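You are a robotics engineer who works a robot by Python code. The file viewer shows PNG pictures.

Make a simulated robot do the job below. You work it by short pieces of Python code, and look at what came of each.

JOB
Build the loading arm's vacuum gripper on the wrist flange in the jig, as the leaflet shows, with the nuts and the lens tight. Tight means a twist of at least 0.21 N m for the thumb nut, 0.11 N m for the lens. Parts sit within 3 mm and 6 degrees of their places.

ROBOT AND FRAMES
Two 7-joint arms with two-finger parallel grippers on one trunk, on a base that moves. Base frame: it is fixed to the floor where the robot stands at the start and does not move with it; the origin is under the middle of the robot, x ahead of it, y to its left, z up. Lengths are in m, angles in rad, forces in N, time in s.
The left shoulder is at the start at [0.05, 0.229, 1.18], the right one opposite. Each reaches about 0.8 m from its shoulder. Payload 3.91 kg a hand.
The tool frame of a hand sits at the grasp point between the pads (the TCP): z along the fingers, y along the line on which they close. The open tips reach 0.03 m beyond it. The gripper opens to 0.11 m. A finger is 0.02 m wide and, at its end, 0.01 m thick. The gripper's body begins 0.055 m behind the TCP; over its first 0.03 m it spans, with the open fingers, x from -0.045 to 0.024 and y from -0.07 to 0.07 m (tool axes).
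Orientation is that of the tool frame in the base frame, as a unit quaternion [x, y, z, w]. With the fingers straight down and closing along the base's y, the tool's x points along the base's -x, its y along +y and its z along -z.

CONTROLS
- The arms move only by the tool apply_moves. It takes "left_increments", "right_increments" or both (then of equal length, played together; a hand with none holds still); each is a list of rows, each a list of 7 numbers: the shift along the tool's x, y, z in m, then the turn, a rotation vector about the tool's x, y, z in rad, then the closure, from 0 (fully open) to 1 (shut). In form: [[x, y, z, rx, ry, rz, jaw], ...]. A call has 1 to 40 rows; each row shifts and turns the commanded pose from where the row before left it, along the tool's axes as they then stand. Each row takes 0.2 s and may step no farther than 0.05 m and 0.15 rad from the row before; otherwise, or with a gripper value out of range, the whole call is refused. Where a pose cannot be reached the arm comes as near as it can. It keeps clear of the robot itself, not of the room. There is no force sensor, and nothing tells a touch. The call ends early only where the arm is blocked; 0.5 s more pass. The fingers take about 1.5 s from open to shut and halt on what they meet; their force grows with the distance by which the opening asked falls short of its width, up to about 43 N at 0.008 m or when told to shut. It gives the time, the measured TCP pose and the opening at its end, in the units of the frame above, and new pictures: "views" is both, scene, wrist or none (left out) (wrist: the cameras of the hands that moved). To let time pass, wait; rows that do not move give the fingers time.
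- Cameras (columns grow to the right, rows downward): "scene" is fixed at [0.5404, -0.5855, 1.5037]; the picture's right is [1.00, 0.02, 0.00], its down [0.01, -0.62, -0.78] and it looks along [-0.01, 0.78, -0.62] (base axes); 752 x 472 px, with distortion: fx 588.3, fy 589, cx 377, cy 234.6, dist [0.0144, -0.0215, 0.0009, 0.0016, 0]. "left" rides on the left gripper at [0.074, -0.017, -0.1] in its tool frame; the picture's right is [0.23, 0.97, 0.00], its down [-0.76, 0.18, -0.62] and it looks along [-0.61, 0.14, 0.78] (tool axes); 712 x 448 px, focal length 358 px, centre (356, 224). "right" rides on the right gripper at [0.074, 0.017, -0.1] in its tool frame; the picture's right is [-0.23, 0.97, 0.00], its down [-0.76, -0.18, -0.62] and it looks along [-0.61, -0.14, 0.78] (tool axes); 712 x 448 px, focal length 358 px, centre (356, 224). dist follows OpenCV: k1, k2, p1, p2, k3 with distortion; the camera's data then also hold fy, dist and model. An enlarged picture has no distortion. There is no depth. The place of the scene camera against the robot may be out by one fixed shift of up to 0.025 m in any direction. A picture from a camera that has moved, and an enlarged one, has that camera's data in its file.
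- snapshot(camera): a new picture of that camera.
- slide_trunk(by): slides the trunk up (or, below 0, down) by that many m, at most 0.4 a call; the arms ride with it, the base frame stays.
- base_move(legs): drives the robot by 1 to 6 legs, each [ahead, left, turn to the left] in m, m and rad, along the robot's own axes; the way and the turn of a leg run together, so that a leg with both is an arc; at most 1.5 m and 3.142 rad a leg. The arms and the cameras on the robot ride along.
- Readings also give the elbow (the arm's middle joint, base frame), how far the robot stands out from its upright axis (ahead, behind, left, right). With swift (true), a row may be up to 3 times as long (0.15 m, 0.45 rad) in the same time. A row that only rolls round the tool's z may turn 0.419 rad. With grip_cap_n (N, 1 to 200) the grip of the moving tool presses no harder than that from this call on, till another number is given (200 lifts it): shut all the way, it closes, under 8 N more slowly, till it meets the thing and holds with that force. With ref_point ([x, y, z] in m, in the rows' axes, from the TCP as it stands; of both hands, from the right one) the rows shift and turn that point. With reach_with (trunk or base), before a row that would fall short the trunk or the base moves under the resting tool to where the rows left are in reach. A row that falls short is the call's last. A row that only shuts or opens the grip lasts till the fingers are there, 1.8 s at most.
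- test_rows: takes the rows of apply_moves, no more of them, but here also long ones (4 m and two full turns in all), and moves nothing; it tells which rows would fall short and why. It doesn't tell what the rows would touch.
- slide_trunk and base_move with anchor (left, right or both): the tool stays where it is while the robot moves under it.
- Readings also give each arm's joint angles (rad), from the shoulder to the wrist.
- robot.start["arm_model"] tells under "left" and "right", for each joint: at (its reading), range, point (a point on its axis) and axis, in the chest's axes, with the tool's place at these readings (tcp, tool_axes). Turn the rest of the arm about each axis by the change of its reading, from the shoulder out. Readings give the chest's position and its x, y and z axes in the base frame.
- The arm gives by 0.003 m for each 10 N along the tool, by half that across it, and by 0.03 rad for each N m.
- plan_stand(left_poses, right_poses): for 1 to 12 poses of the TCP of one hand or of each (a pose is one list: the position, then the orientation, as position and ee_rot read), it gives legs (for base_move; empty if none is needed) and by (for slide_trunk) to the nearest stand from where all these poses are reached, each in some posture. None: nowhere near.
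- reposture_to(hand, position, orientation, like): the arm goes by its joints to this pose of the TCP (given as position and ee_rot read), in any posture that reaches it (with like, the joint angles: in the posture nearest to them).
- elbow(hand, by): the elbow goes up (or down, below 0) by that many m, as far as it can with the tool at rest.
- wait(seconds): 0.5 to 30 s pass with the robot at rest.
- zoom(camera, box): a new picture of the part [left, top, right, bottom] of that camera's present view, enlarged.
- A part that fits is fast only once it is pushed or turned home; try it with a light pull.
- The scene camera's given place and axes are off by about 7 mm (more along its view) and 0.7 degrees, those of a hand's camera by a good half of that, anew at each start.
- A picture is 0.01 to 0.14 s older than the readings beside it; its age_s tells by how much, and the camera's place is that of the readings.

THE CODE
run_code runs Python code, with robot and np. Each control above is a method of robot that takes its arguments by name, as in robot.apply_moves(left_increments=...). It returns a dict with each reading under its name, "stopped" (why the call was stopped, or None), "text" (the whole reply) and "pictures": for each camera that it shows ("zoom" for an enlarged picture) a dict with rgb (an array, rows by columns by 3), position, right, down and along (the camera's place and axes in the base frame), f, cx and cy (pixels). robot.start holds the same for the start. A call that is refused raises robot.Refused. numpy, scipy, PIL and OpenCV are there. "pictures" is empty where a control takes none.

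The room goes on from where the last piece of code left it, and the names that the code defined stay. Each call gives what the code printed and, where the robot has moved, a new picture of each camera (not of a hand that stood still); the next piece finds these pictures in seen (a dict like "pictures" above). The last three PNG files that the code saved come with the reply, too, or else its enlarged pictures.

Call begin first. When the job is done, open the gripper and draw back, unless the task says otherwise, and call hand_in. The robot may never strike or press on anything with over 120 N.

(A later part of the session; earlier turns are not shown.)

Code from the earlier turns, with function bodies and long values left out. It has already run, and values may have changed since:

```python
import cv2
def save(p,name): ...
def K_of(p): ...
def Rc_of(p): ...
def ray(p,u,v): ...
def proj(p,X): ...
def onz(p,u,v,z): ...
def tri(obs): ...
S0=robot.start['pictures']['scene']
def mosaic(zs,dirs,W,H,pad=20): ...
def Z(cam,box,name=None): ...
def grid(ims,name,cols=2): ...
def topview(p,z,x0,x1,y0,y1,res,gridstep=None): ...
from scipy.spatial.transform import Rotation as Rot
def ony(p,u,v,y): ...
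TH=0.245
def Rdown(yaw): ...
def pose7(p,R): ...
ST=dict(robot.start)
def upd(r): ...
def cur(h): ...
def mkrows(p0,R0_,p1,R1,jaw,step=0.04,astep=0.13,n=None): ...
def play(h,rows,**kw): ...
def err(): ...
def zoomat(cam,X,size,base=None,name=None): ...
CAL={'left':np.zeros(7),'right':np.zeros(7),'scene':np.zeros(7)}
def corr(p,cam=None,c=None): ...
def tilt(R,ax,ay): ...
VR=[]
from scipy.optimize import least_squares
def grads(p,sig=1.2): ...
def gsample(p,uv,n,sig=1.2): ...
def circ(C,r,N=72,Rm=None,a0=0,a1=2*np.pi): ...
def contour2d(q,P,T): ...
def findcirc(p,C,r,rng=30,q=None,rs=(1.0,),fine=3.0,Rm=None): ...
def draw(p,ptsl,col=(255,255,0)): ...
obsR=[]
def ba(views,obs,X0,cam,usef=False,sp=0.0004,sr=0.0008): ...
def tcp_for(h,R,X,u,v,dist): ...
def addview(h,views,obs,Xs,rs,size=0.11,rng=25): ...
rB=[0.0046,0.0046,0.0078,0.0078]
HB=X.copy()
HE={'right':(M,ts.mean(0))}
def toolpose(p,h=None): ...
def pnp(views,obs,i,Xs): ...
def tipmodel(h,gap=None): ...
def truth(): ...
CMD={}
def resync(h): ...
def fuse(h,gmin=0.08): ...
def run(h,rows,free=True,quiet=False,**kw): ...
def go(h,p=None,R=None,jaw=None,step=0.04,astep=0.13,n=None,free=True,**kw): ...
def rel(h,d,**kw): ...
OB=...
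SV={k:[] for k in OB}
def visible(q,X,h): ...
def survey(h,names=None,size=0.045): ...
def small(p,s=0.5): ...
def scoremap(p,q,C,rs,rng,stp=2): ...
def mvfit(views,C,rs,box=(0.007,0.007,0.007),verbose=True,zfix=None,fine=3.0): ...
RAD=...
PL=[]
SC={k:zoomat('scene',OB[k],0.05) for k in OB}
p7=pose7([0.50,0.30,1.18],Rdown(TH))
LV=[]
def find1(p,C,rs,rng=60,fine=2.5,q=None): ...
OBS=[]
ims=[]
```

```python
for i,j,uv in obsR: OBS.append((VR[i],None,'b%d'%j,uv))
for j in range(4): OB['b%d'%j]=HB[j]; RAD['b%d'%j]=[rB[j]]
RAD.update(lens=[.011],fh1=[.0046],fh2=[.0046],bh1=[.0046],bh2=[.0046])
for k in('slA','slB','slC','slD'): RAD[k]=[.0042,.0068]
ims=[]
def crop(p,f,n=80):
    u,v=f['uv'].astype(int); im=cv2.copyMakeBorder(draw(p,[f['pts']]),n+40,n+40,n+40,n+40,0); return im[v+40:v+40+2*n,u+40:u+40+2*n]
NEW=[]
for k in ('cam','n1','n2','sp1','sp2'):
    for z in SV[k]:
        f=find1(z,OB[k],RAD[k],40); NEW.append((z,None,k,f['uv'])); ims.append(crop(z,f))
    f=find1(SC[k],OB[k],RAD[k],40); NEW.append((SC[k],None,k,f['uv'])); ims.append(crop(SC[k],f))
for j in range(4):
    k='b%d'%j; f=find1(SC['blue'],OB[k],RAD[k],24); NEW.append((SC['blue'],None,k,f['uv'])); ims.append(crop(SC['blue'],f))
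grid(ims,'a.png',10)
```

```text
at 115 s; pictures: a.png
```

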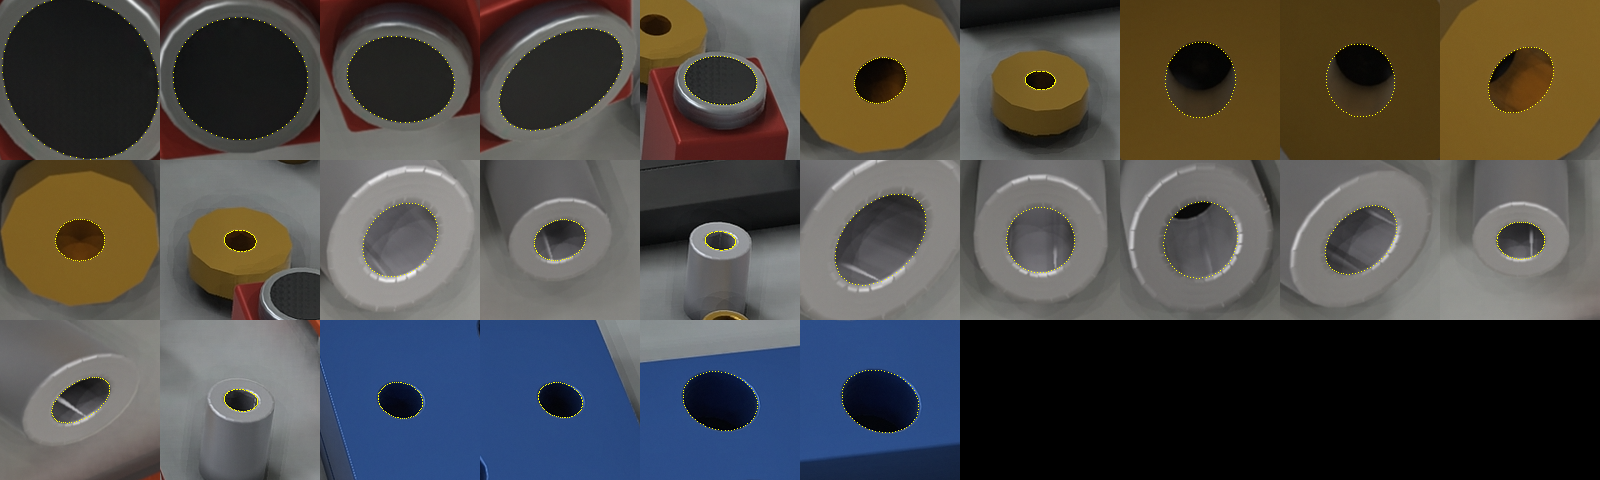

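```python
OBS+=NEW
from scipy.sparse import lil_matrix
def gba(OBS,sp=0.0007,sr=0.001,verbose=True):
    names=sorted(set(o[2] for o in OBS)); ni={k:i for i,k in enumerate(names)}
    poses=[];pi=[]
    for p,_,k,uv in OBS:
        if p['cam']=='scene': pi.append(-1); continue
        for i,(c,x,a) in enumerate(poses):
            if c==p['cam'] and np.linalg.norm(x-p['position'])<0.0004 and np.linalg.norm(a-p['along'])<0.001: pi.append(i); break
        else: poses.append((p['cam'],p['position'],p['along'])); pi.append(len(poses)-1)
    pi=np.array(pi); cams=['left','right','scene']; ci=np.array([cams.index(o[0]['cam']) for o in OBS]); ki=np.array([ni[o[2]] for o in OBS])
    P0=np.array([o[0]['position'] for o in OBS]); RC=np.array([Rc_of(corr(o[0],c=np.zeros(7))) for o in OBS]); Fo=np.array([o[0]['f'] for o in OBS]); C0=np.array([[o[0]['cx'],o[0]['cy']] for o in OBS]); UV=np.array([o[3] for o in OBS])
    tc=np.array([np.zeros(3) if o[0]['cam']=='scene' else HE[o[0]['cam']][0]@-HE[o[0]['cam']][1] for o in OBS])
    nP=len(poses);nX=len(names)
    def res(x):
        c=x[:18].reshape(3,6)[ci]; X=x[18:18+3*nX].reshape(-1,3); N=np.vstack([x[18+3*nX:].reshape(nP,6),np.zeros(6)]); n=N[pi]
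        Y=np.einsum('nij,nj->ni',RC,X[ki]-P0)
        Y=Rot.from_rotvec(n[:,3:]).apply(Y-tc-n[:,:3])+tc
        Y=Rot.from_rotvec(c[:,3:]).apply(Y-c[:,:3])
        e=(Y[:,:2]/Y[:,2:]*Fo[:,None]+C0-UV)/0.8
        cc=x[:18].reshape(3,6)
        ex=[(np.linalg.norm(X[ni[a]]-X[ni[b]])-d)/0.00005 for a,b,d in (('b0','b1',0.06),('b2','b3',0.03),('st1','st2',0.06)) if a in ni and b in ni]
        return np.r_[e.ravel(),(N[:-1,:3]/sp).ravel(),(N[:-1,3:]/sr).ravel(),(cc[:,:3]/np.array([[.005],[.005],[.02]])).ravel(),(cc[:,3:]/0.012).ravel(),ex]
    x0=np.r_[np.ravel([CAL[c][:6] for c in cams]),np.ravel([OB[k] for k in names]),np.zeros(6*nP)]
    s=least_squares(res,x0,x_scale=0.001,loss='soft_l1',f_scale=2.5); x=s.x
    sd=np.sqrt(np.diag(np.linalg.inv(s.jac.T@s.jac)))
    e=s.fun[:2*len(OBS)].reshape(-1,2)*0.8
    N=x[18+3*nX:].reshape(nP,6)
    for i,c in enumerate(cams):
        CAL[c]=np.r_[x[6*i:6*i+6],0]; print(c,(x[6*i:6*i+6]*1e3).round(2),(sd[6*i:6*i+6]*1e3).round(2),'px',e[ci==i].std().round(2))
    print('poses',nP,'noise',(N.std(0)*1e3).round(2),'outliers',[(OBS[i][0]['cam'],OBS[i][2],e[i].round(1)) for i in np.where(abs(e).max(1)>2.5)[0]])
    for k in names: OB[k]=x[18+3*ni[k]:21+3*ni[k]].copy(); print(k,OB[k].round(4),end='; ')
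gba(OBS)
JC=np.array([0.472,0.182,0.93]); JV=[]
for yaw,ax,ay,u,v,d in [(0.9,0,0,340,110,0.24),(1.6,0,0,340,110,0.24),(-0.2,0,0,340,110,0.24),(-1.3,0,0,340,110,0.24),(-2.2,0,0,340,110,0.24),(-3.0,0,0,340,110,0.24)]:
    R=tilt(Rdown(yaw),ax,ay); p=tcp_for('left',R,JC,u,v,d); assert p[2]>1.03
    try: go('left',p,R)
    except RuntimeError: pass
    b=robot.snapshot(camera='left')['pictures']['left']; b['cam']='left'; q=corr(b); d={'full':b}
    d['jig']=zoomat('left',JC-[0,0,0.03],0.14,base=b)
    for k in ('n1','n2','cam','st1','st2'):
        if visible(q,OB[k],'left') or k[0]=='s': d[k]=zoomat('left',OB[k],0.04,base=b)
    JV.append(d); print(err(),list(d)[1:],ST['left_joint angles'])
grid([small(d[k],0.55) for k in('st1','st2') for d in JV],'a.png',4)
grid([d['jig'] for d in JV],'b.png',2)
```

```text
left [-0.95  0.4   9.11 -0.81  2.16  5.18] [0.43 0.65 0.72 1.26 1.38 1.3 ] px 0.26
right [ 2.67  0.91 -7.6   0.29 14.24  1.25] [0.47 0.69 0.67 1.8  1.51 1.4 ] px 0.5
scene [10.7  -4.85 11.93 -0.43  2.74  4.82] [2.59 2.61 1.92 2.57 2.63 3.  ] px 0.18
poses 35 noise [0.71 0.61 0.47 0.18 0.46 2.03] outliers [('right', 'cam', array([2.7, 1.1])), ('right', 'sp2', array([-0.7, -3.5]))]
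b0 [ 0.6655 -0.0887  0.8774]; b1 [ 0.7248 -0.0794  0.8773]; b2 [ 0.6928 -0.0693  0.8774]; b3 [ 0.6975 -0.0989  0.8773]; cam [0.6534 0.0881 0.9013]; n1 [0.6152 0.2187 0.8687]; n2 [0.6431 0.1454 0.869 ]; sp1 [0.6641 0.2438 0.8797]; sp2 [0.6928 0.1422 0.8801]; err mm [-0.4  0.5  0.1] mrad [ 3.5 -2.7 -2.2] ['jig', 'n2', 'cam', 'st1', 'st2'] [2.183, 0.367, -1.941, 2.084, 2.028, -1.211, 2.176]
err mm [0.2 1.4 0.9] mrad [-1.4 -1.4  1.9] ['jig', 'n1', 'st1', 'st2'] [2.258, 0.298, -2.025, 2.047, 2.105, -1.124, 2.826]
err mm [ 0.9 -0.  -0.3] mrad [-2.2 -1.8 -2.3] ['jig', 'n1', 'st1', 'st2'] [2.033, 0.445, -1.813, 2.084, 1.923, -1.344, 1.098]
err mm [0.7 0.2 0.3] mrad [-4.  -2.  -4.2] ['jig', 'n1', 'st1', 'st2'] [1.936, 0.464, -1.728, 2.04, 1.864, -1.431, -0.021]
err mm [ 1.5 -0.4  1.6] mrad [-3.6  2.7 -3.6] ['jig', 'n2', 'cam', 'st1', 'st2'] [1.85, 0.435, -1.644, 1.99, 1.826, -1.508, -0.913]
err mm [ 0.4 -0.  -0.9] mrad [-2.1  1.9 -1.5] ['jig', 'st1', 'st2'] [1.785, 0.401, -1.583, 1.984, 1.784, -1.555, -1.669]
at 127 s; pictures: scene, left, a.png, b.png
```

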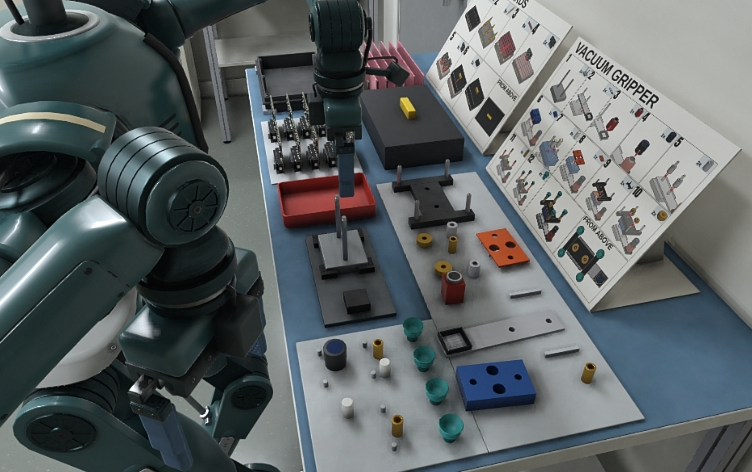

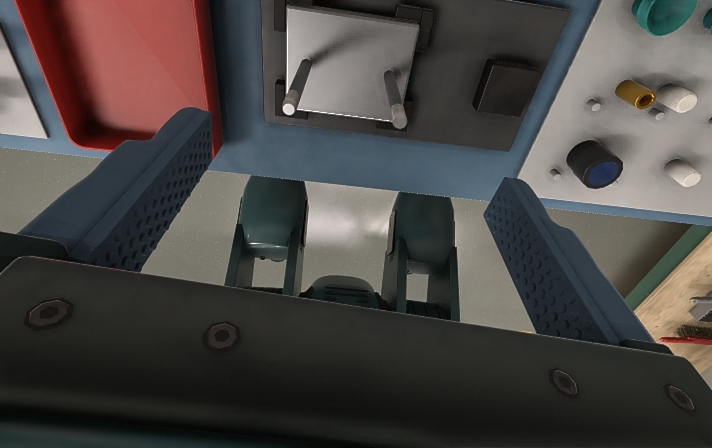

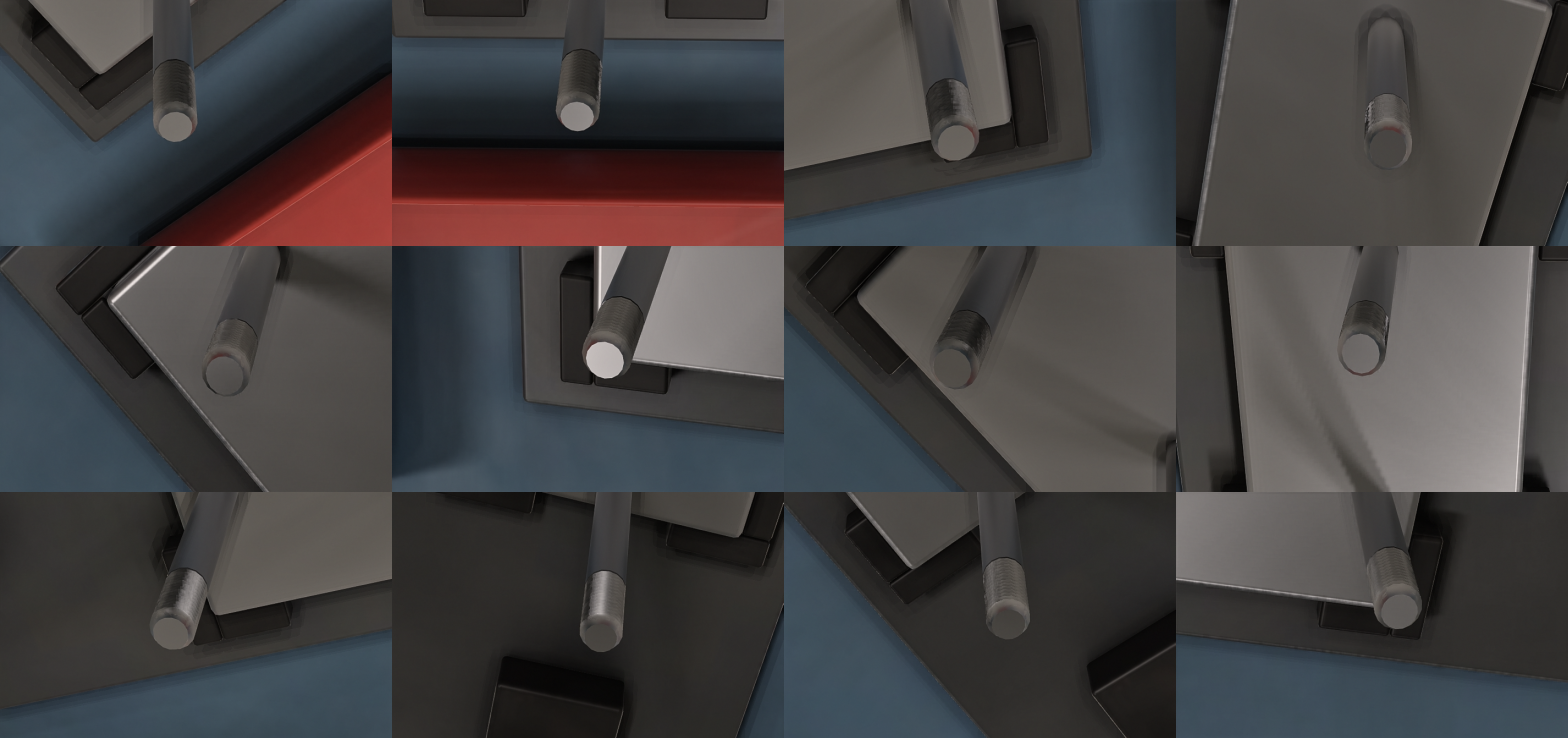

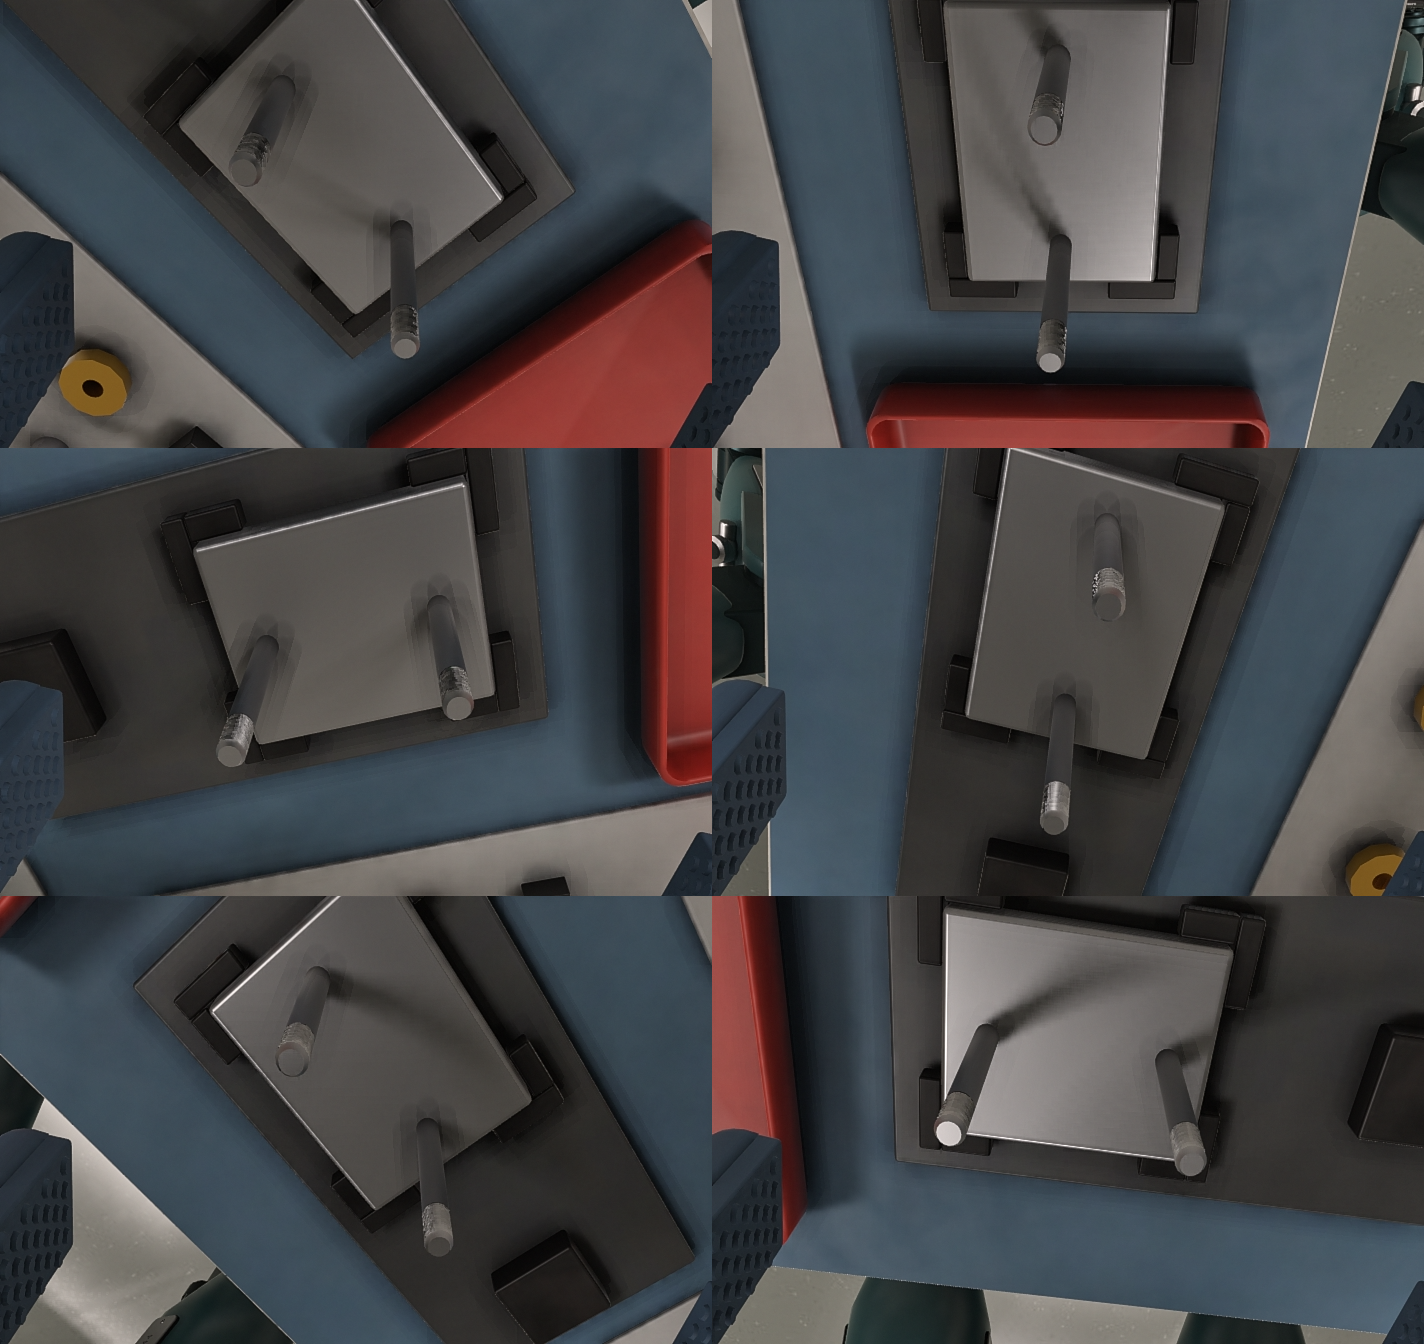

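```python
mm={'st1':[(175,127),(184,116),(172,143),(212,150),(226,128),(213,114)],'st2':[(171,121),(186,106),(174,142),(208,143),(224,130),(225,120)]}
def clickcirc(p,uv,z,r,rng=3,fine=2.0,rs=(1.0,)):
    C=onz(corr(p),uv[0]+.5,uv[1]+.5,z); return findcirc(p,C,r,rng=rng,fine=fine,rs=rs)
NEW=[];ims=[]
for k in mm:
    X,res=tri([(corr(JV[i][k]),*(np.array(mm[k][i])/0.55)) for i in range(6)]); print(X,res); OB[k]=X
    lst=[(JV[i][k],np.array(mm[k][i])/0.55) for i in range(6)]+[(SC[k],(393,223))]
    if k=='st2': lst+=[(SV[k][i],np.array(a)*2) for i,a in enumerate([(88,117),(195,129),(164,99)])]
    for p,uv in lst:
        f=clickcirc(p,uv,X[2],0.0028,rs=(0.95,1,1.05)); NEW.append((p,None,k,f['uv'])); ims.append(crop(p,f,60)); print(round(f['r']*1e3,2),end=' ')
for d in JV:
    for k in('n1','n2','cam'):
        if k in d:
            f=find1(d[k],OB[k],RAD[k],24); NEW.append((d[k],None,k,f['uv'])); ims.append(crop(d[k],f,60))
grid(ims,'a.png',10)
gba(OBS+NEW,sr=0.0017)
print()
J=[corr(d['jig']) for d in JV]
print('flange corners')
print(tri([(J[0],502,199),(J[1],1158-712,281),(J[2],464,484-448),(J[3],1008-712,0)]))
print(tri([(J[0],355,313),(J[1],971-712,279),(J[2],495,694-448),(J[4],213,1012-896),(J[5],947-712,909-896)]))
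print(tri([(J[0],181,128),(J[3],1147-712,757-448),(J[4],531,1102-896),(J[5],1232-712,951-896)]))
print('jig plate',tri([(J[0],574,190),(J[1],1197-712,311),(J[5],897-712,1161-896)]))
print('support',tri([(J[3],989-712,853-448),(J[4],496,1277-896)]),tri([(J[3],1068-712,870-448),(J[4],565,1240-896)]))
```

```text
[0.46947401 0.21056924 0.95948952] [array([-3.4, -5.4]), array([-8.3, -6.6]), array([14.7,  6.9]), array([-8.5,  1.9]), array([-12. ,   5.6]), array([ 0.8, -2.8])]
3.01 3.0 3.03 2.99 2.99 3.04 2.96 [0.48419268 0.15208068 0.95929377] [array([-3.4, -5.4]), array([-9.2, -8.6]), array([10.3,  2.8]), array([-7.9,  6.7]), array([-9.6,  5.3]), array([-8.7, -7.1])]
3.0 2.98 3.03 2.98 2.99 3.04 3.0 2.97 3.06 3.0 left [-1.33  0.53  9.6  -1.89  1.26  6.35] [0.28 0.59 0.66 1.   1.1  1.11] px 0.29
right [ 2.93  0.82 -7.36  0.15 14.75  1.4 ] [0.43 0.62 0.66 1.46 1.49 1.4 ] px 0.28
scene [10.92 -2.93 13.37 -2.1   2.81  6.16] [1.52 2.04 1.12 2.14 1.65 1.25] px 0.22
poses 41 noise [0.46 0.6  0.56 0.7  2.4  2.81] outliers []
b0 [ 0.6656 -0.0887  0.8773]; b1 [ 0.7248 -0.0794  0.8772]; b2 [ 0.6929 -0.0692  0.8773]; b3 [ 0.6976 -0.0989  0.8772]; cam [0.6535 0.088  0.9013]; n1 [0.6152 0.2183 0.8689]; n2 [0.6431 0.1453 0.869 ]; sp1 [0.664  0.2434 0.8798]; sp2 [0.6927 0.142  0.8801]; st1 [0.4694 0.2104 0.96  ]; st2 [0.4844 0.1522 0.9603]; 
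flange corners
(array([0.43230116, 0.21445127, 0.87543699]), [array([ 1.4, -1.1]), array([-4.4, -1.1]), array([3.5, 1. ]), array([-5.6,  1.2])])
(array([0.48430343, 0.22010159, 0.92032456]), [array([18.2, 16.2]), array([30.1, 34.9]), array([-14.1,  13.5]), array([125.1, -53. ]), array([  4.2, 106.5])])
(array([0.52148491, 0.14791385, 0.87432459]), [array([-1.5, -0.4]), array([-1.9,  2.1]), array([-1. , -1.5]), array([-2.1, -1.5])])
jig plate (array([0.40745243, 0.23028624, 0.8563116 ]), [array([1.7, 1. ]), array([-0.2,  0. ]), array([ 1.7, -0.6])])
support (array([0.48778131, 0.0769892 , 0.86556781]), [array([ 2.4, -4.1]), array([0.9, 4.8])]) (array([0.51879061, 0.08978269, 0.8749425 ]), [array([ 0.9, -1.6]), array([0.4, 2. ])])
at 127 s; pictures: a.png
```

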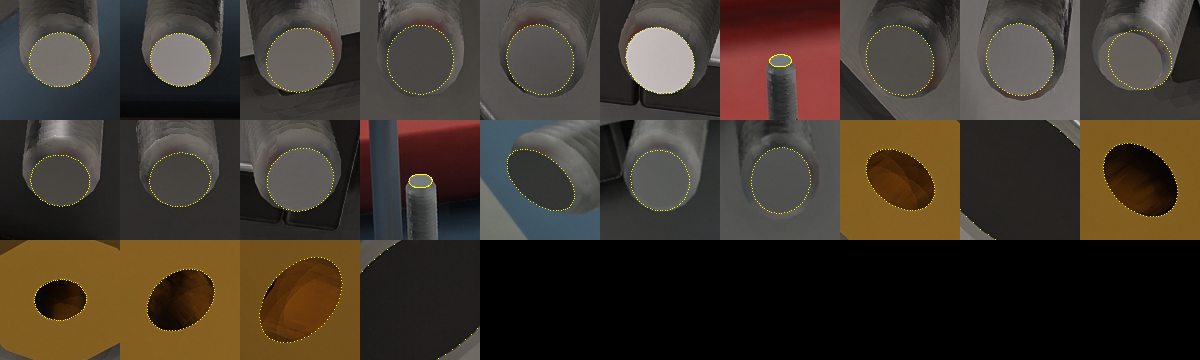

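```python
NEW=[o for o in NEW if not (o[0] is JV[2]['st2'])]
OBS+=NEW; gba(OBS,sr=0.002); print()
def toolcam(p):
    h=p['cam']; M,t=HE[h]; q={k:v for k,v in p.items()}
    q['position']=t.copy(); q['right'],q['down'],q['along']=M
    return corr(q)
def snap(h):
    b=robot.snapshot(camera=h)['pictures'][h]; b['cam']=h; return b
def zoomtool(h,Xt,size,name=None,b=None):
    b=b or snap(h); p,R=toolpose(b); return zoomat(h,p+R@np.asarray(Xt,float),size,base=b,name=name)
def gap2jaw(g): return float(np.clip(1-g/0.11,0,1))
go('left',[0.50,0.25,1.10],Rdown(-1.3)); go('left',[0.47,0.40,1.10],Rdown(-1.0)); print(ST['left_joint angles'])
go('right',[0.52,-0.2,1.10],Rdown(-0.6)); print(err(),ST['right_joint angles'])
go('right',[0.70,0.0,1.03],Rdown(TH-np.pi+0.08),jaw=gap2jaw(0.065)); print(err(),ST['right_joint angles'],ST['right_finger_gap'])
b=snap('right'); z=zoomat('right',[0.72,0.017,0.862],0.17,base=b,name='a.png')
```

```text
left [-1.36  0.42  9.66 -1.42  1.03  6.33] [0.29 0.6  0.67 1.06 1.16 1.17] px 0.23
right [ 2.92  0.95 -7.37 -0.21 14.65  1.63] [0.44 0.64 0.67 1.55 1.54 1.46] px 0.25
scene [11.4  -3.19 13.17 -1.94  3.37  5.69] [1.55 2.07 1.13 2.18 1.69 1.28] px 0.21
poses 41 noise [0.45 0.54 0.47 0.7  2.41 2.92] outliers []
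b0 [ 0.6656 -0.0887  0.8773]; b1 [ 0.7248 -0.0794  0.8773]; b2 [ 0.6929 -0.0692  0.8773]; b3 [ 0.6975 -0.0989  0.8773]; cam [0.6534 0.088  0.9013]; n1 [0.6151 0.2183 0.8689]; n2 [0.643  0.1453 0.8691]; sp1 [0.6639 0.2434 0.8799]; sp2 [0.6926 0.1421 0.8801]; st1 [0.4693 0.2103 0.9602]; st2 [0.4844 0.1522 0.9606]; 
[2.046, 1.033, -1.772, 2.002, 1.878, -1.662, -0.291]
err mm [-1.5  2.8  1.1] mrad [-5.  -2.6  1.4] [1.695, 1.487, -1.253, 2.278, -1.269, 1.897, -1.456]
err mm [-0.8 -0.3  1.4] mrad [-3.3  7.6  0.4] [1.541, 0.651, -1.393, 1.508, -1.599, 1.735, 0.775] 0.0654
at 137 s; pictures: scene, right, left, a.png
```

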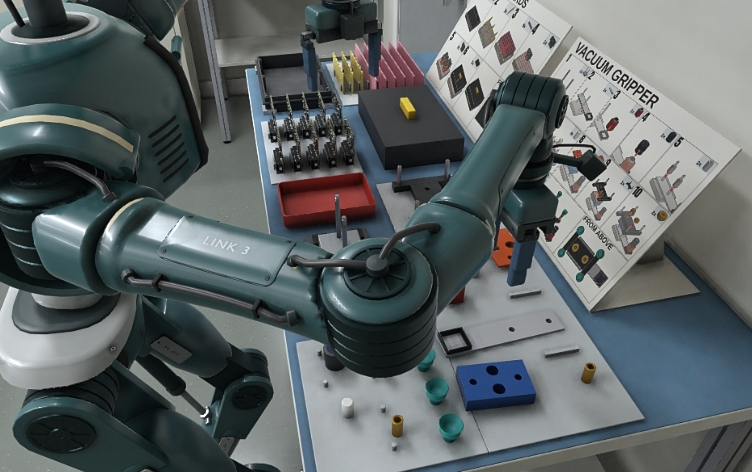

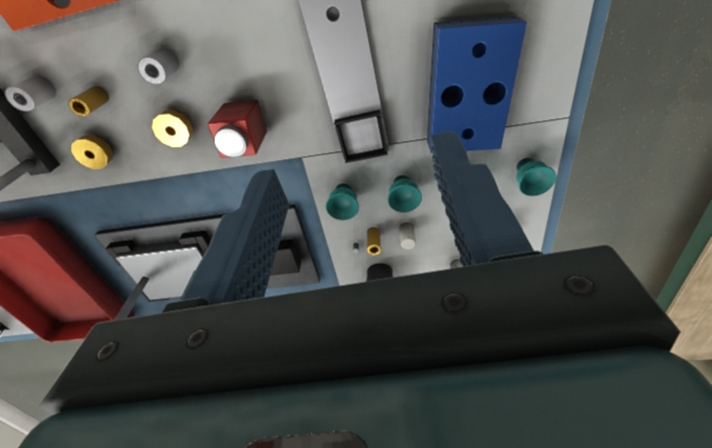

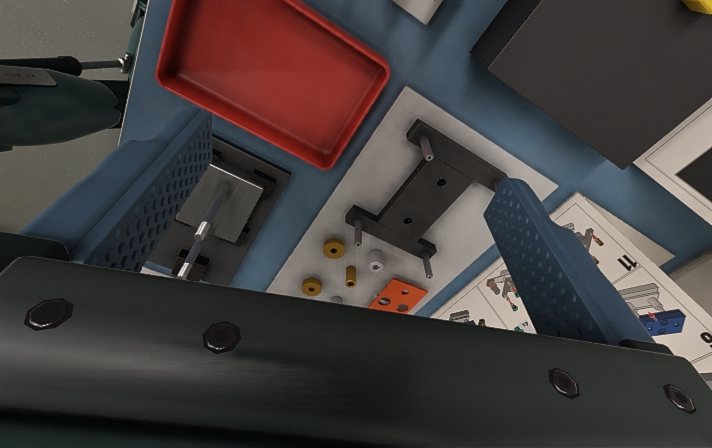

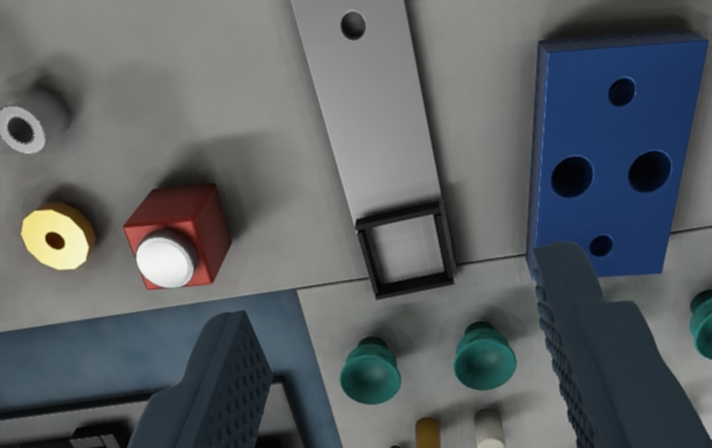

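```python
zb=zoomat('right',OB['bh2'],0.04,base=b); zs_=zoomat('right',OB['sock'],0.06,base=b)
SV['bh2'].append(zb)
ims=[]
for k in('bh2','bh1'):
    ob=[]
    for z in SV[k]+[SC[k]]:
        f=find1(z,OB[k]*[1,1,0]+[0,0,0.862],[0.0046],60); ob.append((corr(z),*f['uv'])); ims.append(crop(z,f)); print(round(f['r']*1e3,2),end=' ')
    print(tri(ob))
grid(ims,'a.png',7)
grid([zs_,SC['sock'],SV['sock'][1],SC['bh1']],'b.png')
```

```text
4.49 4.5 4.46 4.66 4.57 (array([0.73424527, 0.01995344, 0.8603541 ]), [array([-12.9,  -9.7]), array([0.3, 6.2]), array([ 7.8, -2.2]), array([-10.1,   6.4]), array([-1.5, -0.4])])
4.57 4.53 (array([0.79300949, 0.04058007, 0.85855513]), [array([-0.6, -3.9]), array([ 2.1, -1.1])])
at 137 s; pictures: a.png, b.png
```

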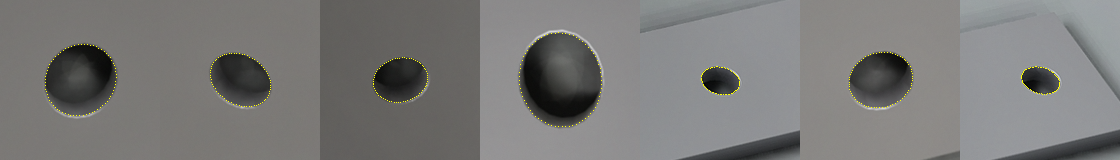

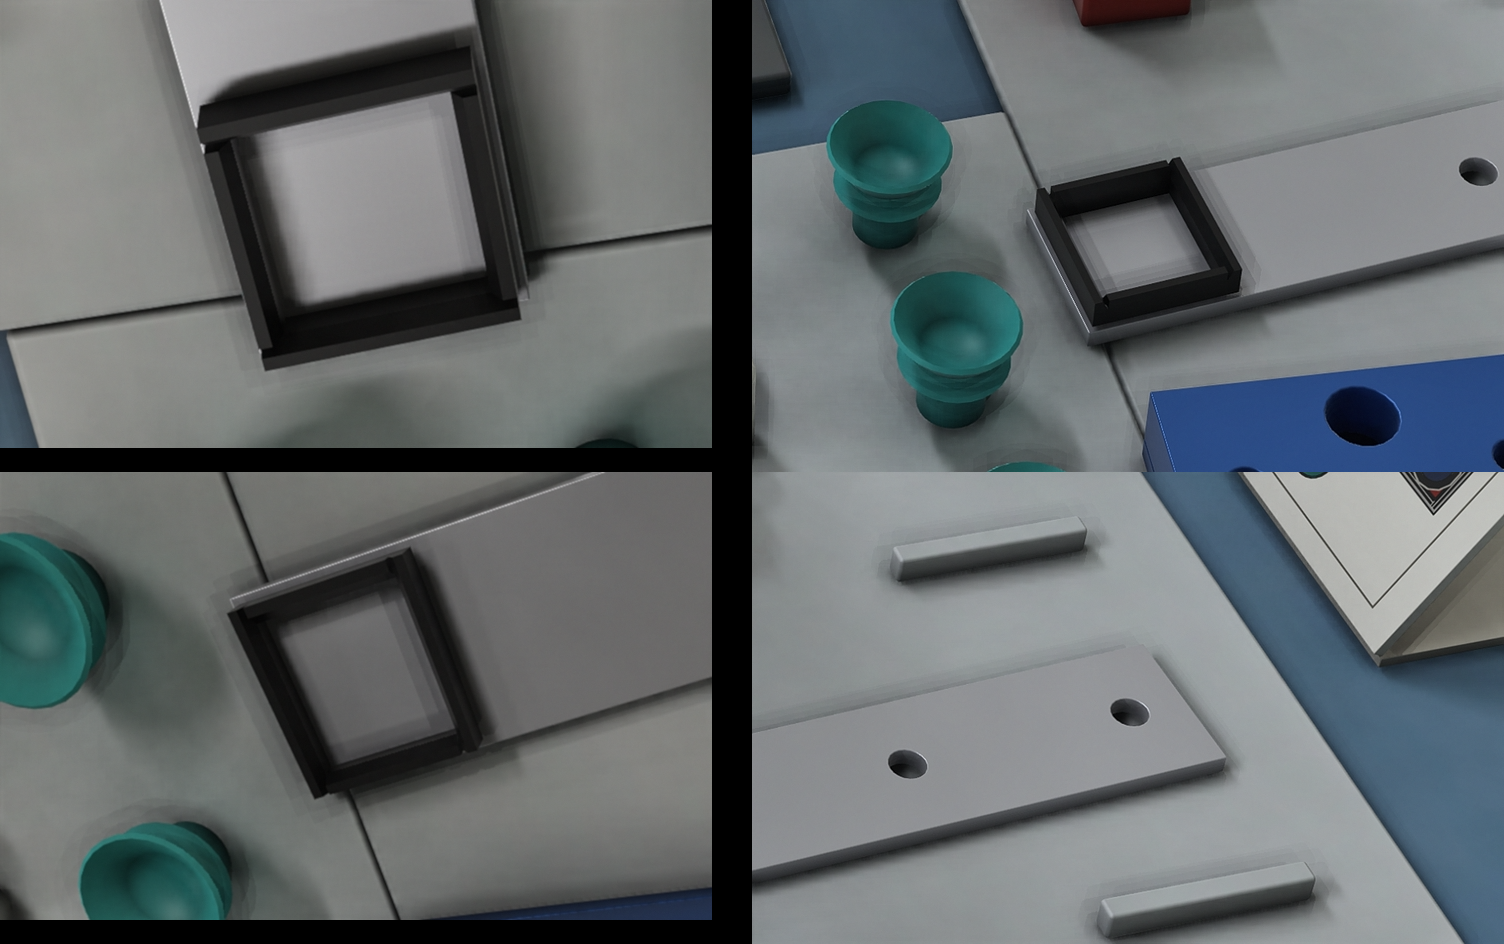

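```python
LM=['b0','b1','b2','b3','cam','n1','n2','sp1','sp2','st1','st2']
RAD['st1']=RAD['st2']=[0.003]
def applyd(q,d):
    q=dict(q); Rc=Rc_of(q); q['position']=q['position']+Rc.T@d[:3]
    q['right'],q['down'],q['along']=Rot.from_rotvec(d[3:]).as_matrix()@Rc; return q
def locate(h,b=None,names=None,show=None):
    b=b or snap(h); q=corr(b); ob=[]; ims=[]
    for k in (names or LM):
        if names or visible(q,OB[k],h):
            z=zoomat(h,OB[k],0.03,base=b); f=find1(z,OB[k],RAD[k],40); ob.append((k,corr(z),f['uv'])); ims.append(crop(z,f))
    def res(d): return np.r_[np.ravel([(proj(applyd(qq,d),OB[k])-uv)/1.2 for k,qq,uv in ob]),d[:3]/0.0008,d[3:]/0.0025]
    s=least_squares(res,np.zeros(6),x_scale=1e-3,loss='cauchy',f_scale=2)
    print('locate',(s.x*1e3).round(1),{o[0]:round(float(np.linalg.norm(e))*1.2,1) for o,e in zip(ob,s.fun[:-6].reshape(-1,2))})
    if show: grid(ims,show,8)
    return s.x
d=locate('right',b,['cam','n2','sp2','b1','b2','b3','n1'])
qb=applyd(corr(zb),d); f=find1(zb,[0.7342,0.02,0.86],[0.0046],40,q=qb); fs=find1(SC['bh2'],[0.7342,0.02,0.86],[0.0046],40)
X,res=tri([(qb,*f['uv']),(corr(SC['bh2']),*fs['uv'])]); print(X,res)
qs=applyd(corr(zs_),d); S=corr(SC['sock'])
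print('sock top corners',tri([(qs,264,370),(S,1037-752,192)]),tri([(qs,521,319),(S,1094-752,305)]),tri([(qs,198,132),(S,1180-752,157)]))
print('mat corner',tri([(qs,8,332),(S,1003-752,113)]))
S1=corr(SC['bh1']); zt=X[2]
h1=onz(S1,1129.5-752,712.5-472,zt);h2=onz(S1,907.5-752,764.5-472,zt); print(h1,h2,np.linalg.norm(h1-h2),np.arctan2(*(h1-h2)[1::-1]))
c1=onz(S1,1225-752,759-472,zt);c2=onz(S1,1146-752,645-472,zt);c3=onz(S,1089-752,333,zt);c4=onz(S,1027-752,212,zt)
print(c1,c2,c3,c4,np.linalg.norm(c1-c2),np.linalg.norm(c3-c4),np.linalg.norm(c1-c3),np.arctan2(*(c1-c3)[1::-1]))
```

```text
locate [-1.5  0.2 -0.1  0.3 -0.4 -1.5] {'cam': 0.9, 'n2': 0.2, 'sp2': 0.6, 'b1': 0.4, 'b2': 0.4, 'b3': 0.5, 'n1': 1.0}
[0.73461803 0.02004107 0.86016789] [array([ 0.1, -0.3]), array([-0.1, -0.1])]
sock top corners (array([0.6257996 , 0.00419771, 0.86737699]), [array([ 0.6, -0.8]), array([-0.5, -0.4])]) (array([ 0.63710985, -0.03092805,  0.8677189 ]), [array([-0.2,  0.3]), array([0.2, 0.1])]) (array([0.66089619, 0.01526133, 0.86854235]), [array([ 0.3, -0.4]), array([-0.2, -0.2])])
mat corner (array([0.62065002, 0.04251687, 0.85375808]), [array([-1. ,  1.3]), array([0.7, 0.7])])
[0.79177487 0.03864189 0.86016789] [0.73473031 0.02003704 0.86016789] 0.0600018503211534 0.315267956545866
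[0.8117188  0.02384408 0.86016789] [0.80061165 0.06189688 0.86016789] [ 0.63634884 -0.03284218  0.86016789] [0.62397792 0.0041576  0.86016789] 0.03964069086474055 0.039013116572156586 0.18430398191172387 0.3126375233149149
at 137 s; pictures: 483_zoom.png, 484_zoom.png, 485_zoom.png
```

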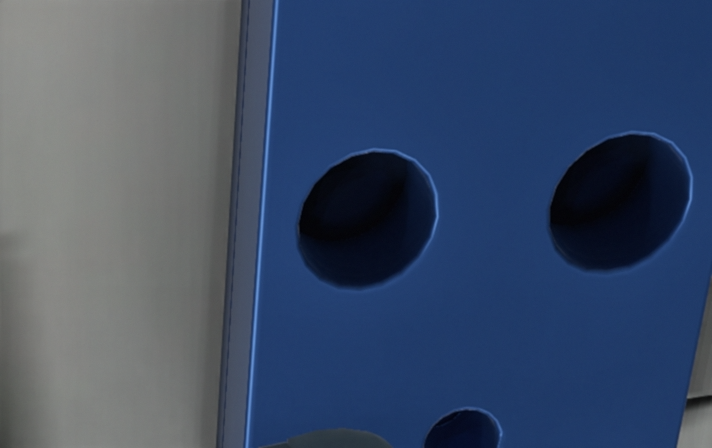

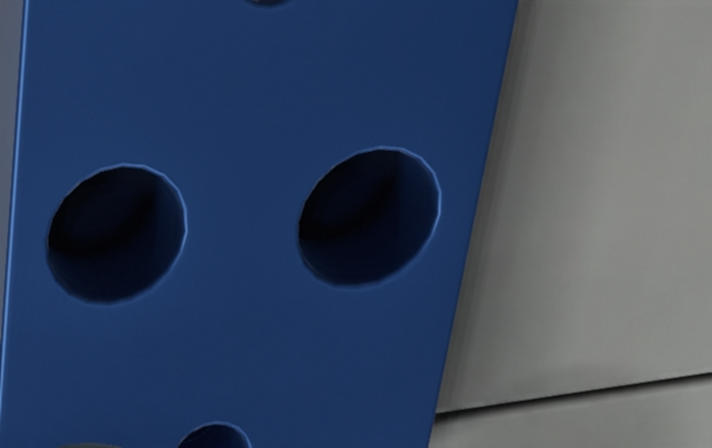

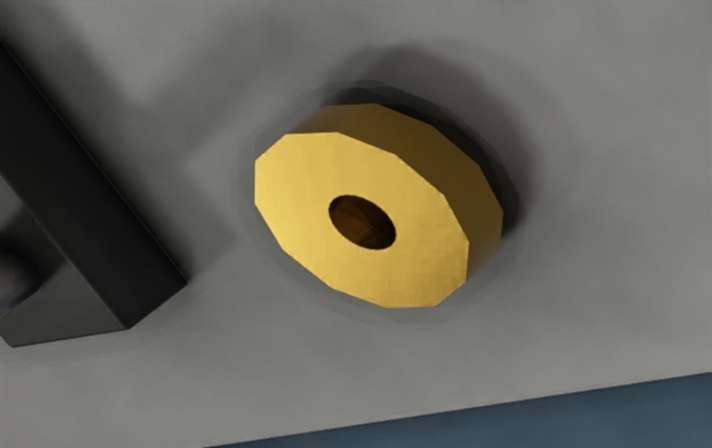

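```python
OB['bh2']=np.array([0.7347,0.0200,0.8601]); aB=0.3135; dB=np.array([np.cos(aB),np.sin(aB),0])
G=OB['bh2']-0.043*dB
go('right',[G[0],G[1],0.93],Rdown(aB-np.pi),jaw=gap2jaw(0.056)); print(err())
go('right',[G[0],G[1],0.897]); print(err(),ST['right_finger_gap'],ST['right_elbow'])
def toolpt(p,uv,zt):
    q=toolcam(p); return onz(q,uv[0],uv[1],zt)
def w2t(h,X):
    p,R=CMD[h]; return R.T@(np.asarray(X)-p)
b=snap('right'); Xt=w2t('right',OB['bh2']); z=zoomtool('right',Xt,0.03,b=b)
f=find1(z,Xt,[0.0045],50,q=toolcam(z)); print(Xt,toolpt(z,f['uv'],Xt[2]),f['r'])
zsn=zoomat('scene',G,0.05)
p,R=CMD['right']
grid([b,draw(z,[f['pts']]),draw(zsn,[proj(corr(zsn),p+tipmodel('right')@R.T)-.5])],'a.png')
```

```text
err mm [-2.1  1.  -0.2] mrad [ 4.3 -1.4 -0.3]
err mm [-1.5  1.8  1.2] mrad [ 3.2 -1.  -0.2] 0.0555 [0.5429, -0.2511, 1.1148]
[0.0431374  0.00047621 0.03718421] [0.04048883 0.00149404 0.03718421] 0.00447364292133415
at 138 s; pictures: scene, right, a.png
```

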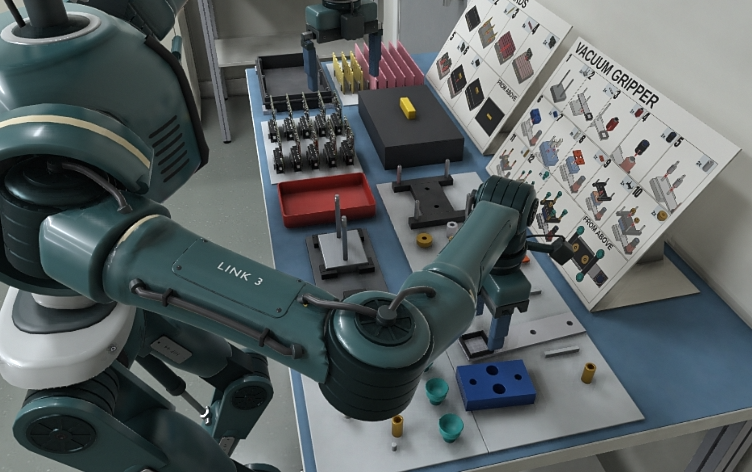

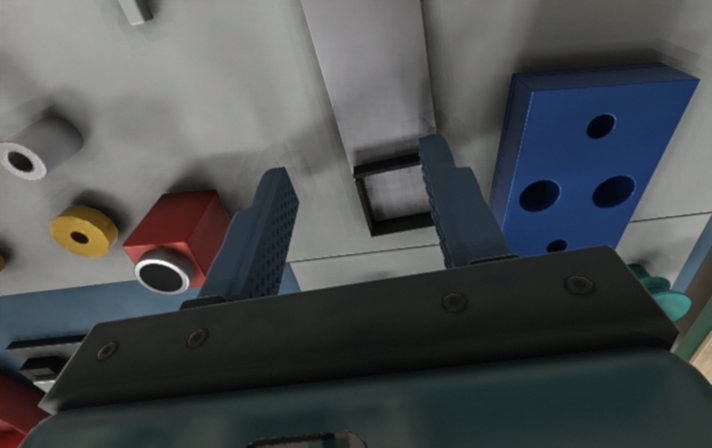

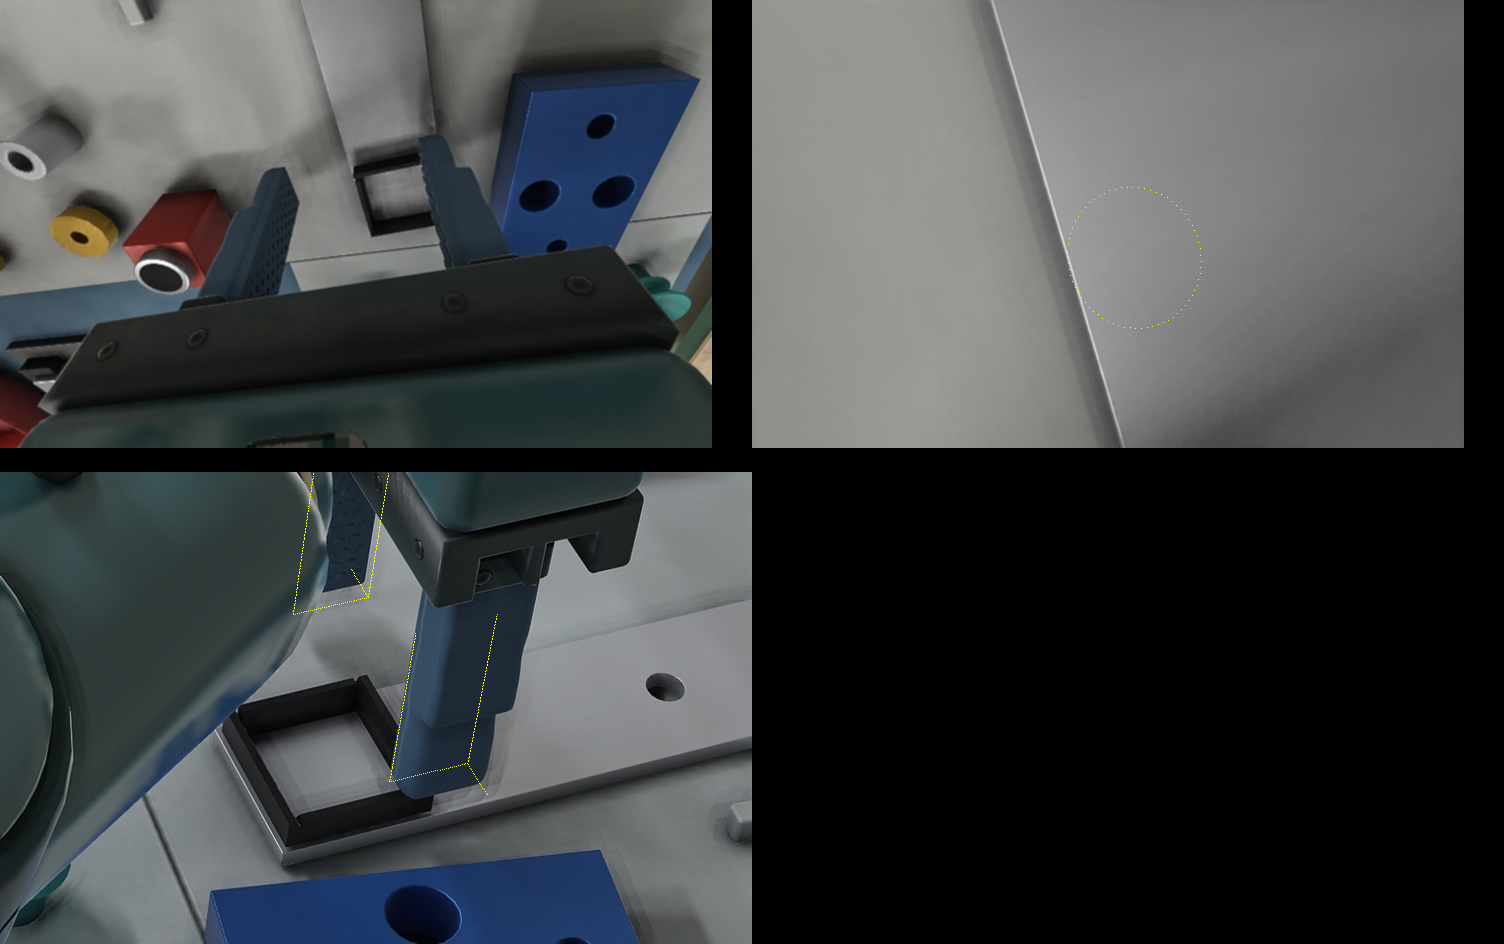

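```python
rel('right',[0,0,0.07]); 
go('right',[0.735,0.01,0.98]); print(err())
b=snap('right')
s=robot.snapshot(camera='scene')['pictures']['scene']; s['cam']='scene'
z1=zoomat('scene',[0.76,0.01,0.86],0.13)
zl=Z('left',[250,100,550,300])
df=np.abs(s['rgb'].astype(int)-S0['rgb'].astype(int)).max(2).astype(np.uint8)
grid([b,z1,np.dstack([df]*3),zl],'a.png')
```

```text
err mm [-0.4  1.   1.7] mrad [1.2 3.2 1.8]
at 140 s; pictures: scene, right, a.png
```

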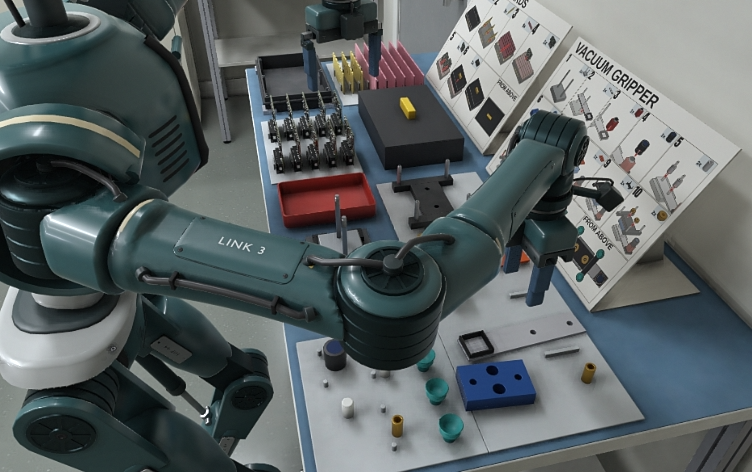

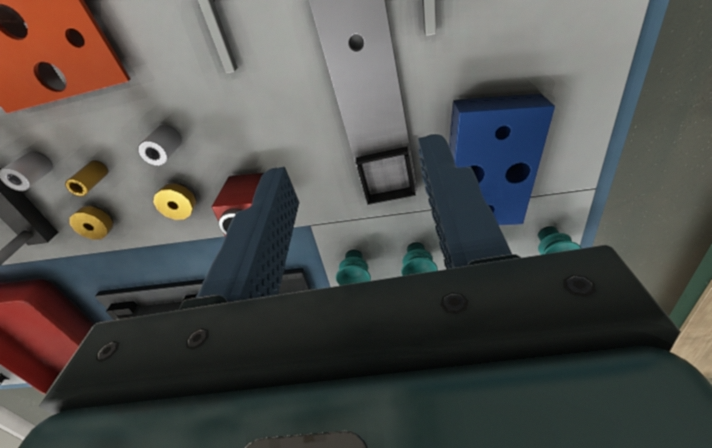

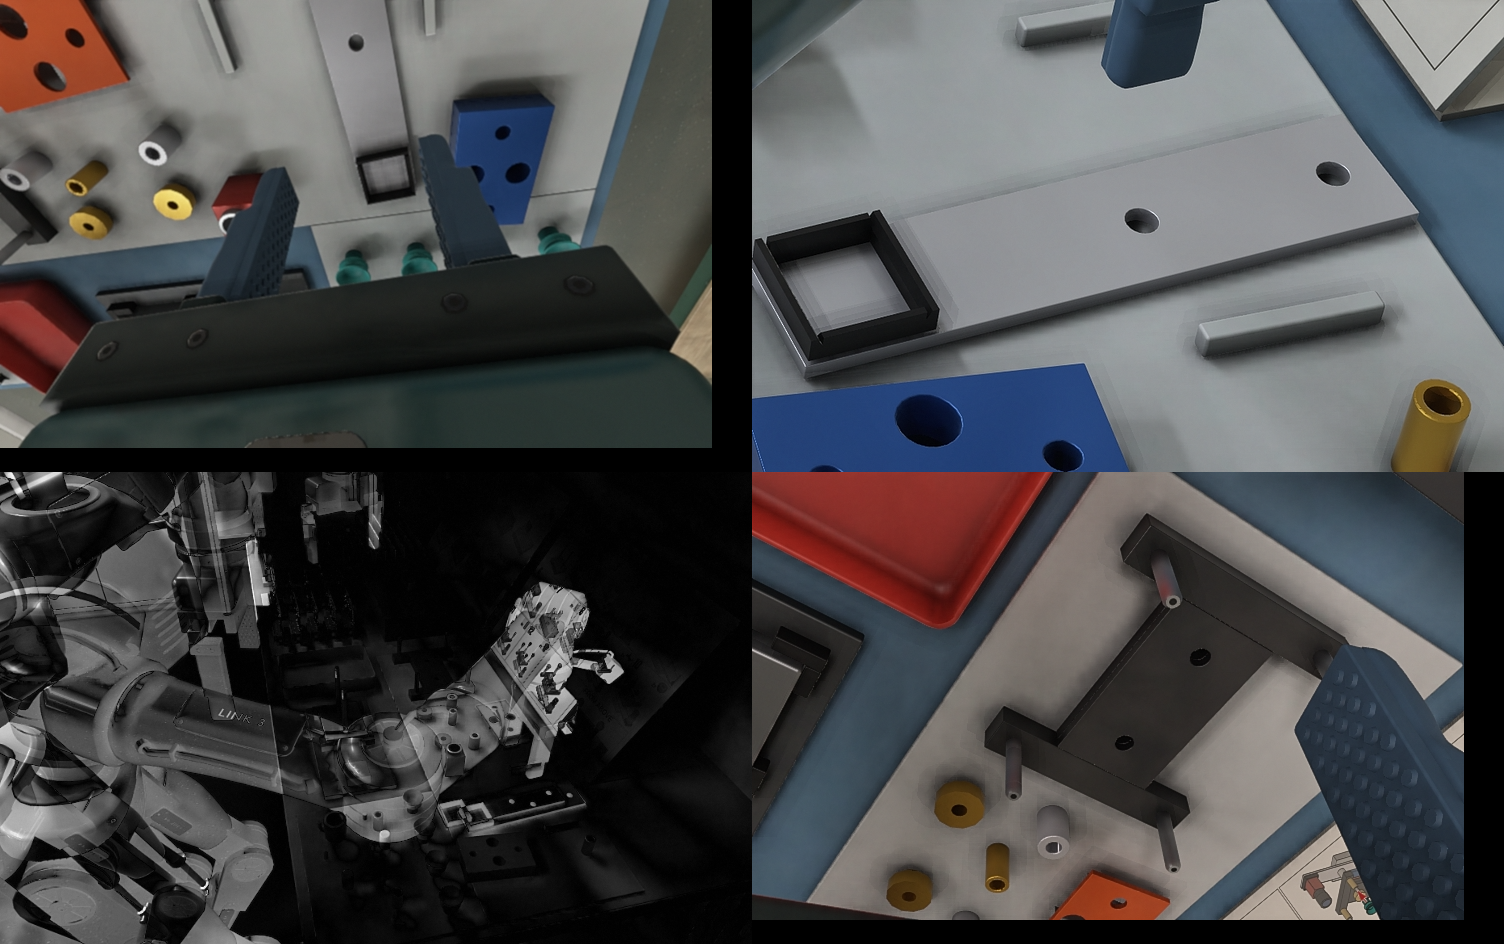

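```python
S=corr(z1)
h2=onz(S,*clickcirc(z1,(1141-752,221),0.8601,0.0045)['uv'],0.8601); h1=onz(S,*clickcirc(z1,(1332-752,174),0.8601,0.0045)['uv'],0.8601)
aB=np.arctan2(*(h1-h2)[1::-1]); print(h1,h2,np.linalg.norm(h1-h2),aB)
OB['bh2']=h2; dB=np.array([np.cos(aB),np.sin(aB),0]); G=h2-0.043*dB
go('right',[G[0],G[1],0.93],Rdown(aB-np.pi)); print(err())
go('right',[G[0],G[1],0.897]); print(err(),ST['right_finger_gap'],ST['right_elbow'])
b=snap('right'); Xt=w2t('right',OB['bh2']); z=zoomtool('right',Xt,0.03,b=b)
f=find1(z,Xt,[0.0045],50,q=toolcam(z)); print(Xt,toolpt(z,f['uv'],Xt[2]),f['r'])
zsn=zoomat('scene',G,0.05)
p,R=CMD['right']
grid([b,draw(z,[f['pts']]),draw(zsn,[proj(corr(zsn),p+tipmodel('right')@R.T)-.5])],'a.png')
```

```text
[0.8215043  0.03458287 0.8601    ] [0.76458569 0.01548238 0.8601    ] 0.060037958464311356 0.32376703178881006
err mm [-2.2  2.6  0.7] mrad [ 4.3 -1.3  1.6]
err mm [-1.4  1.8  0.3] mrad [ 3.7 -1.2  1.4] 0.0555 [0.5451, -0.2397, 1.1161]
[0.04306443 0.00028462 0.03695818] [0.04352798 0.00138347 0.03695818] 0.004549346241802596
at 142 s; pictures: scene, right, a.png
```

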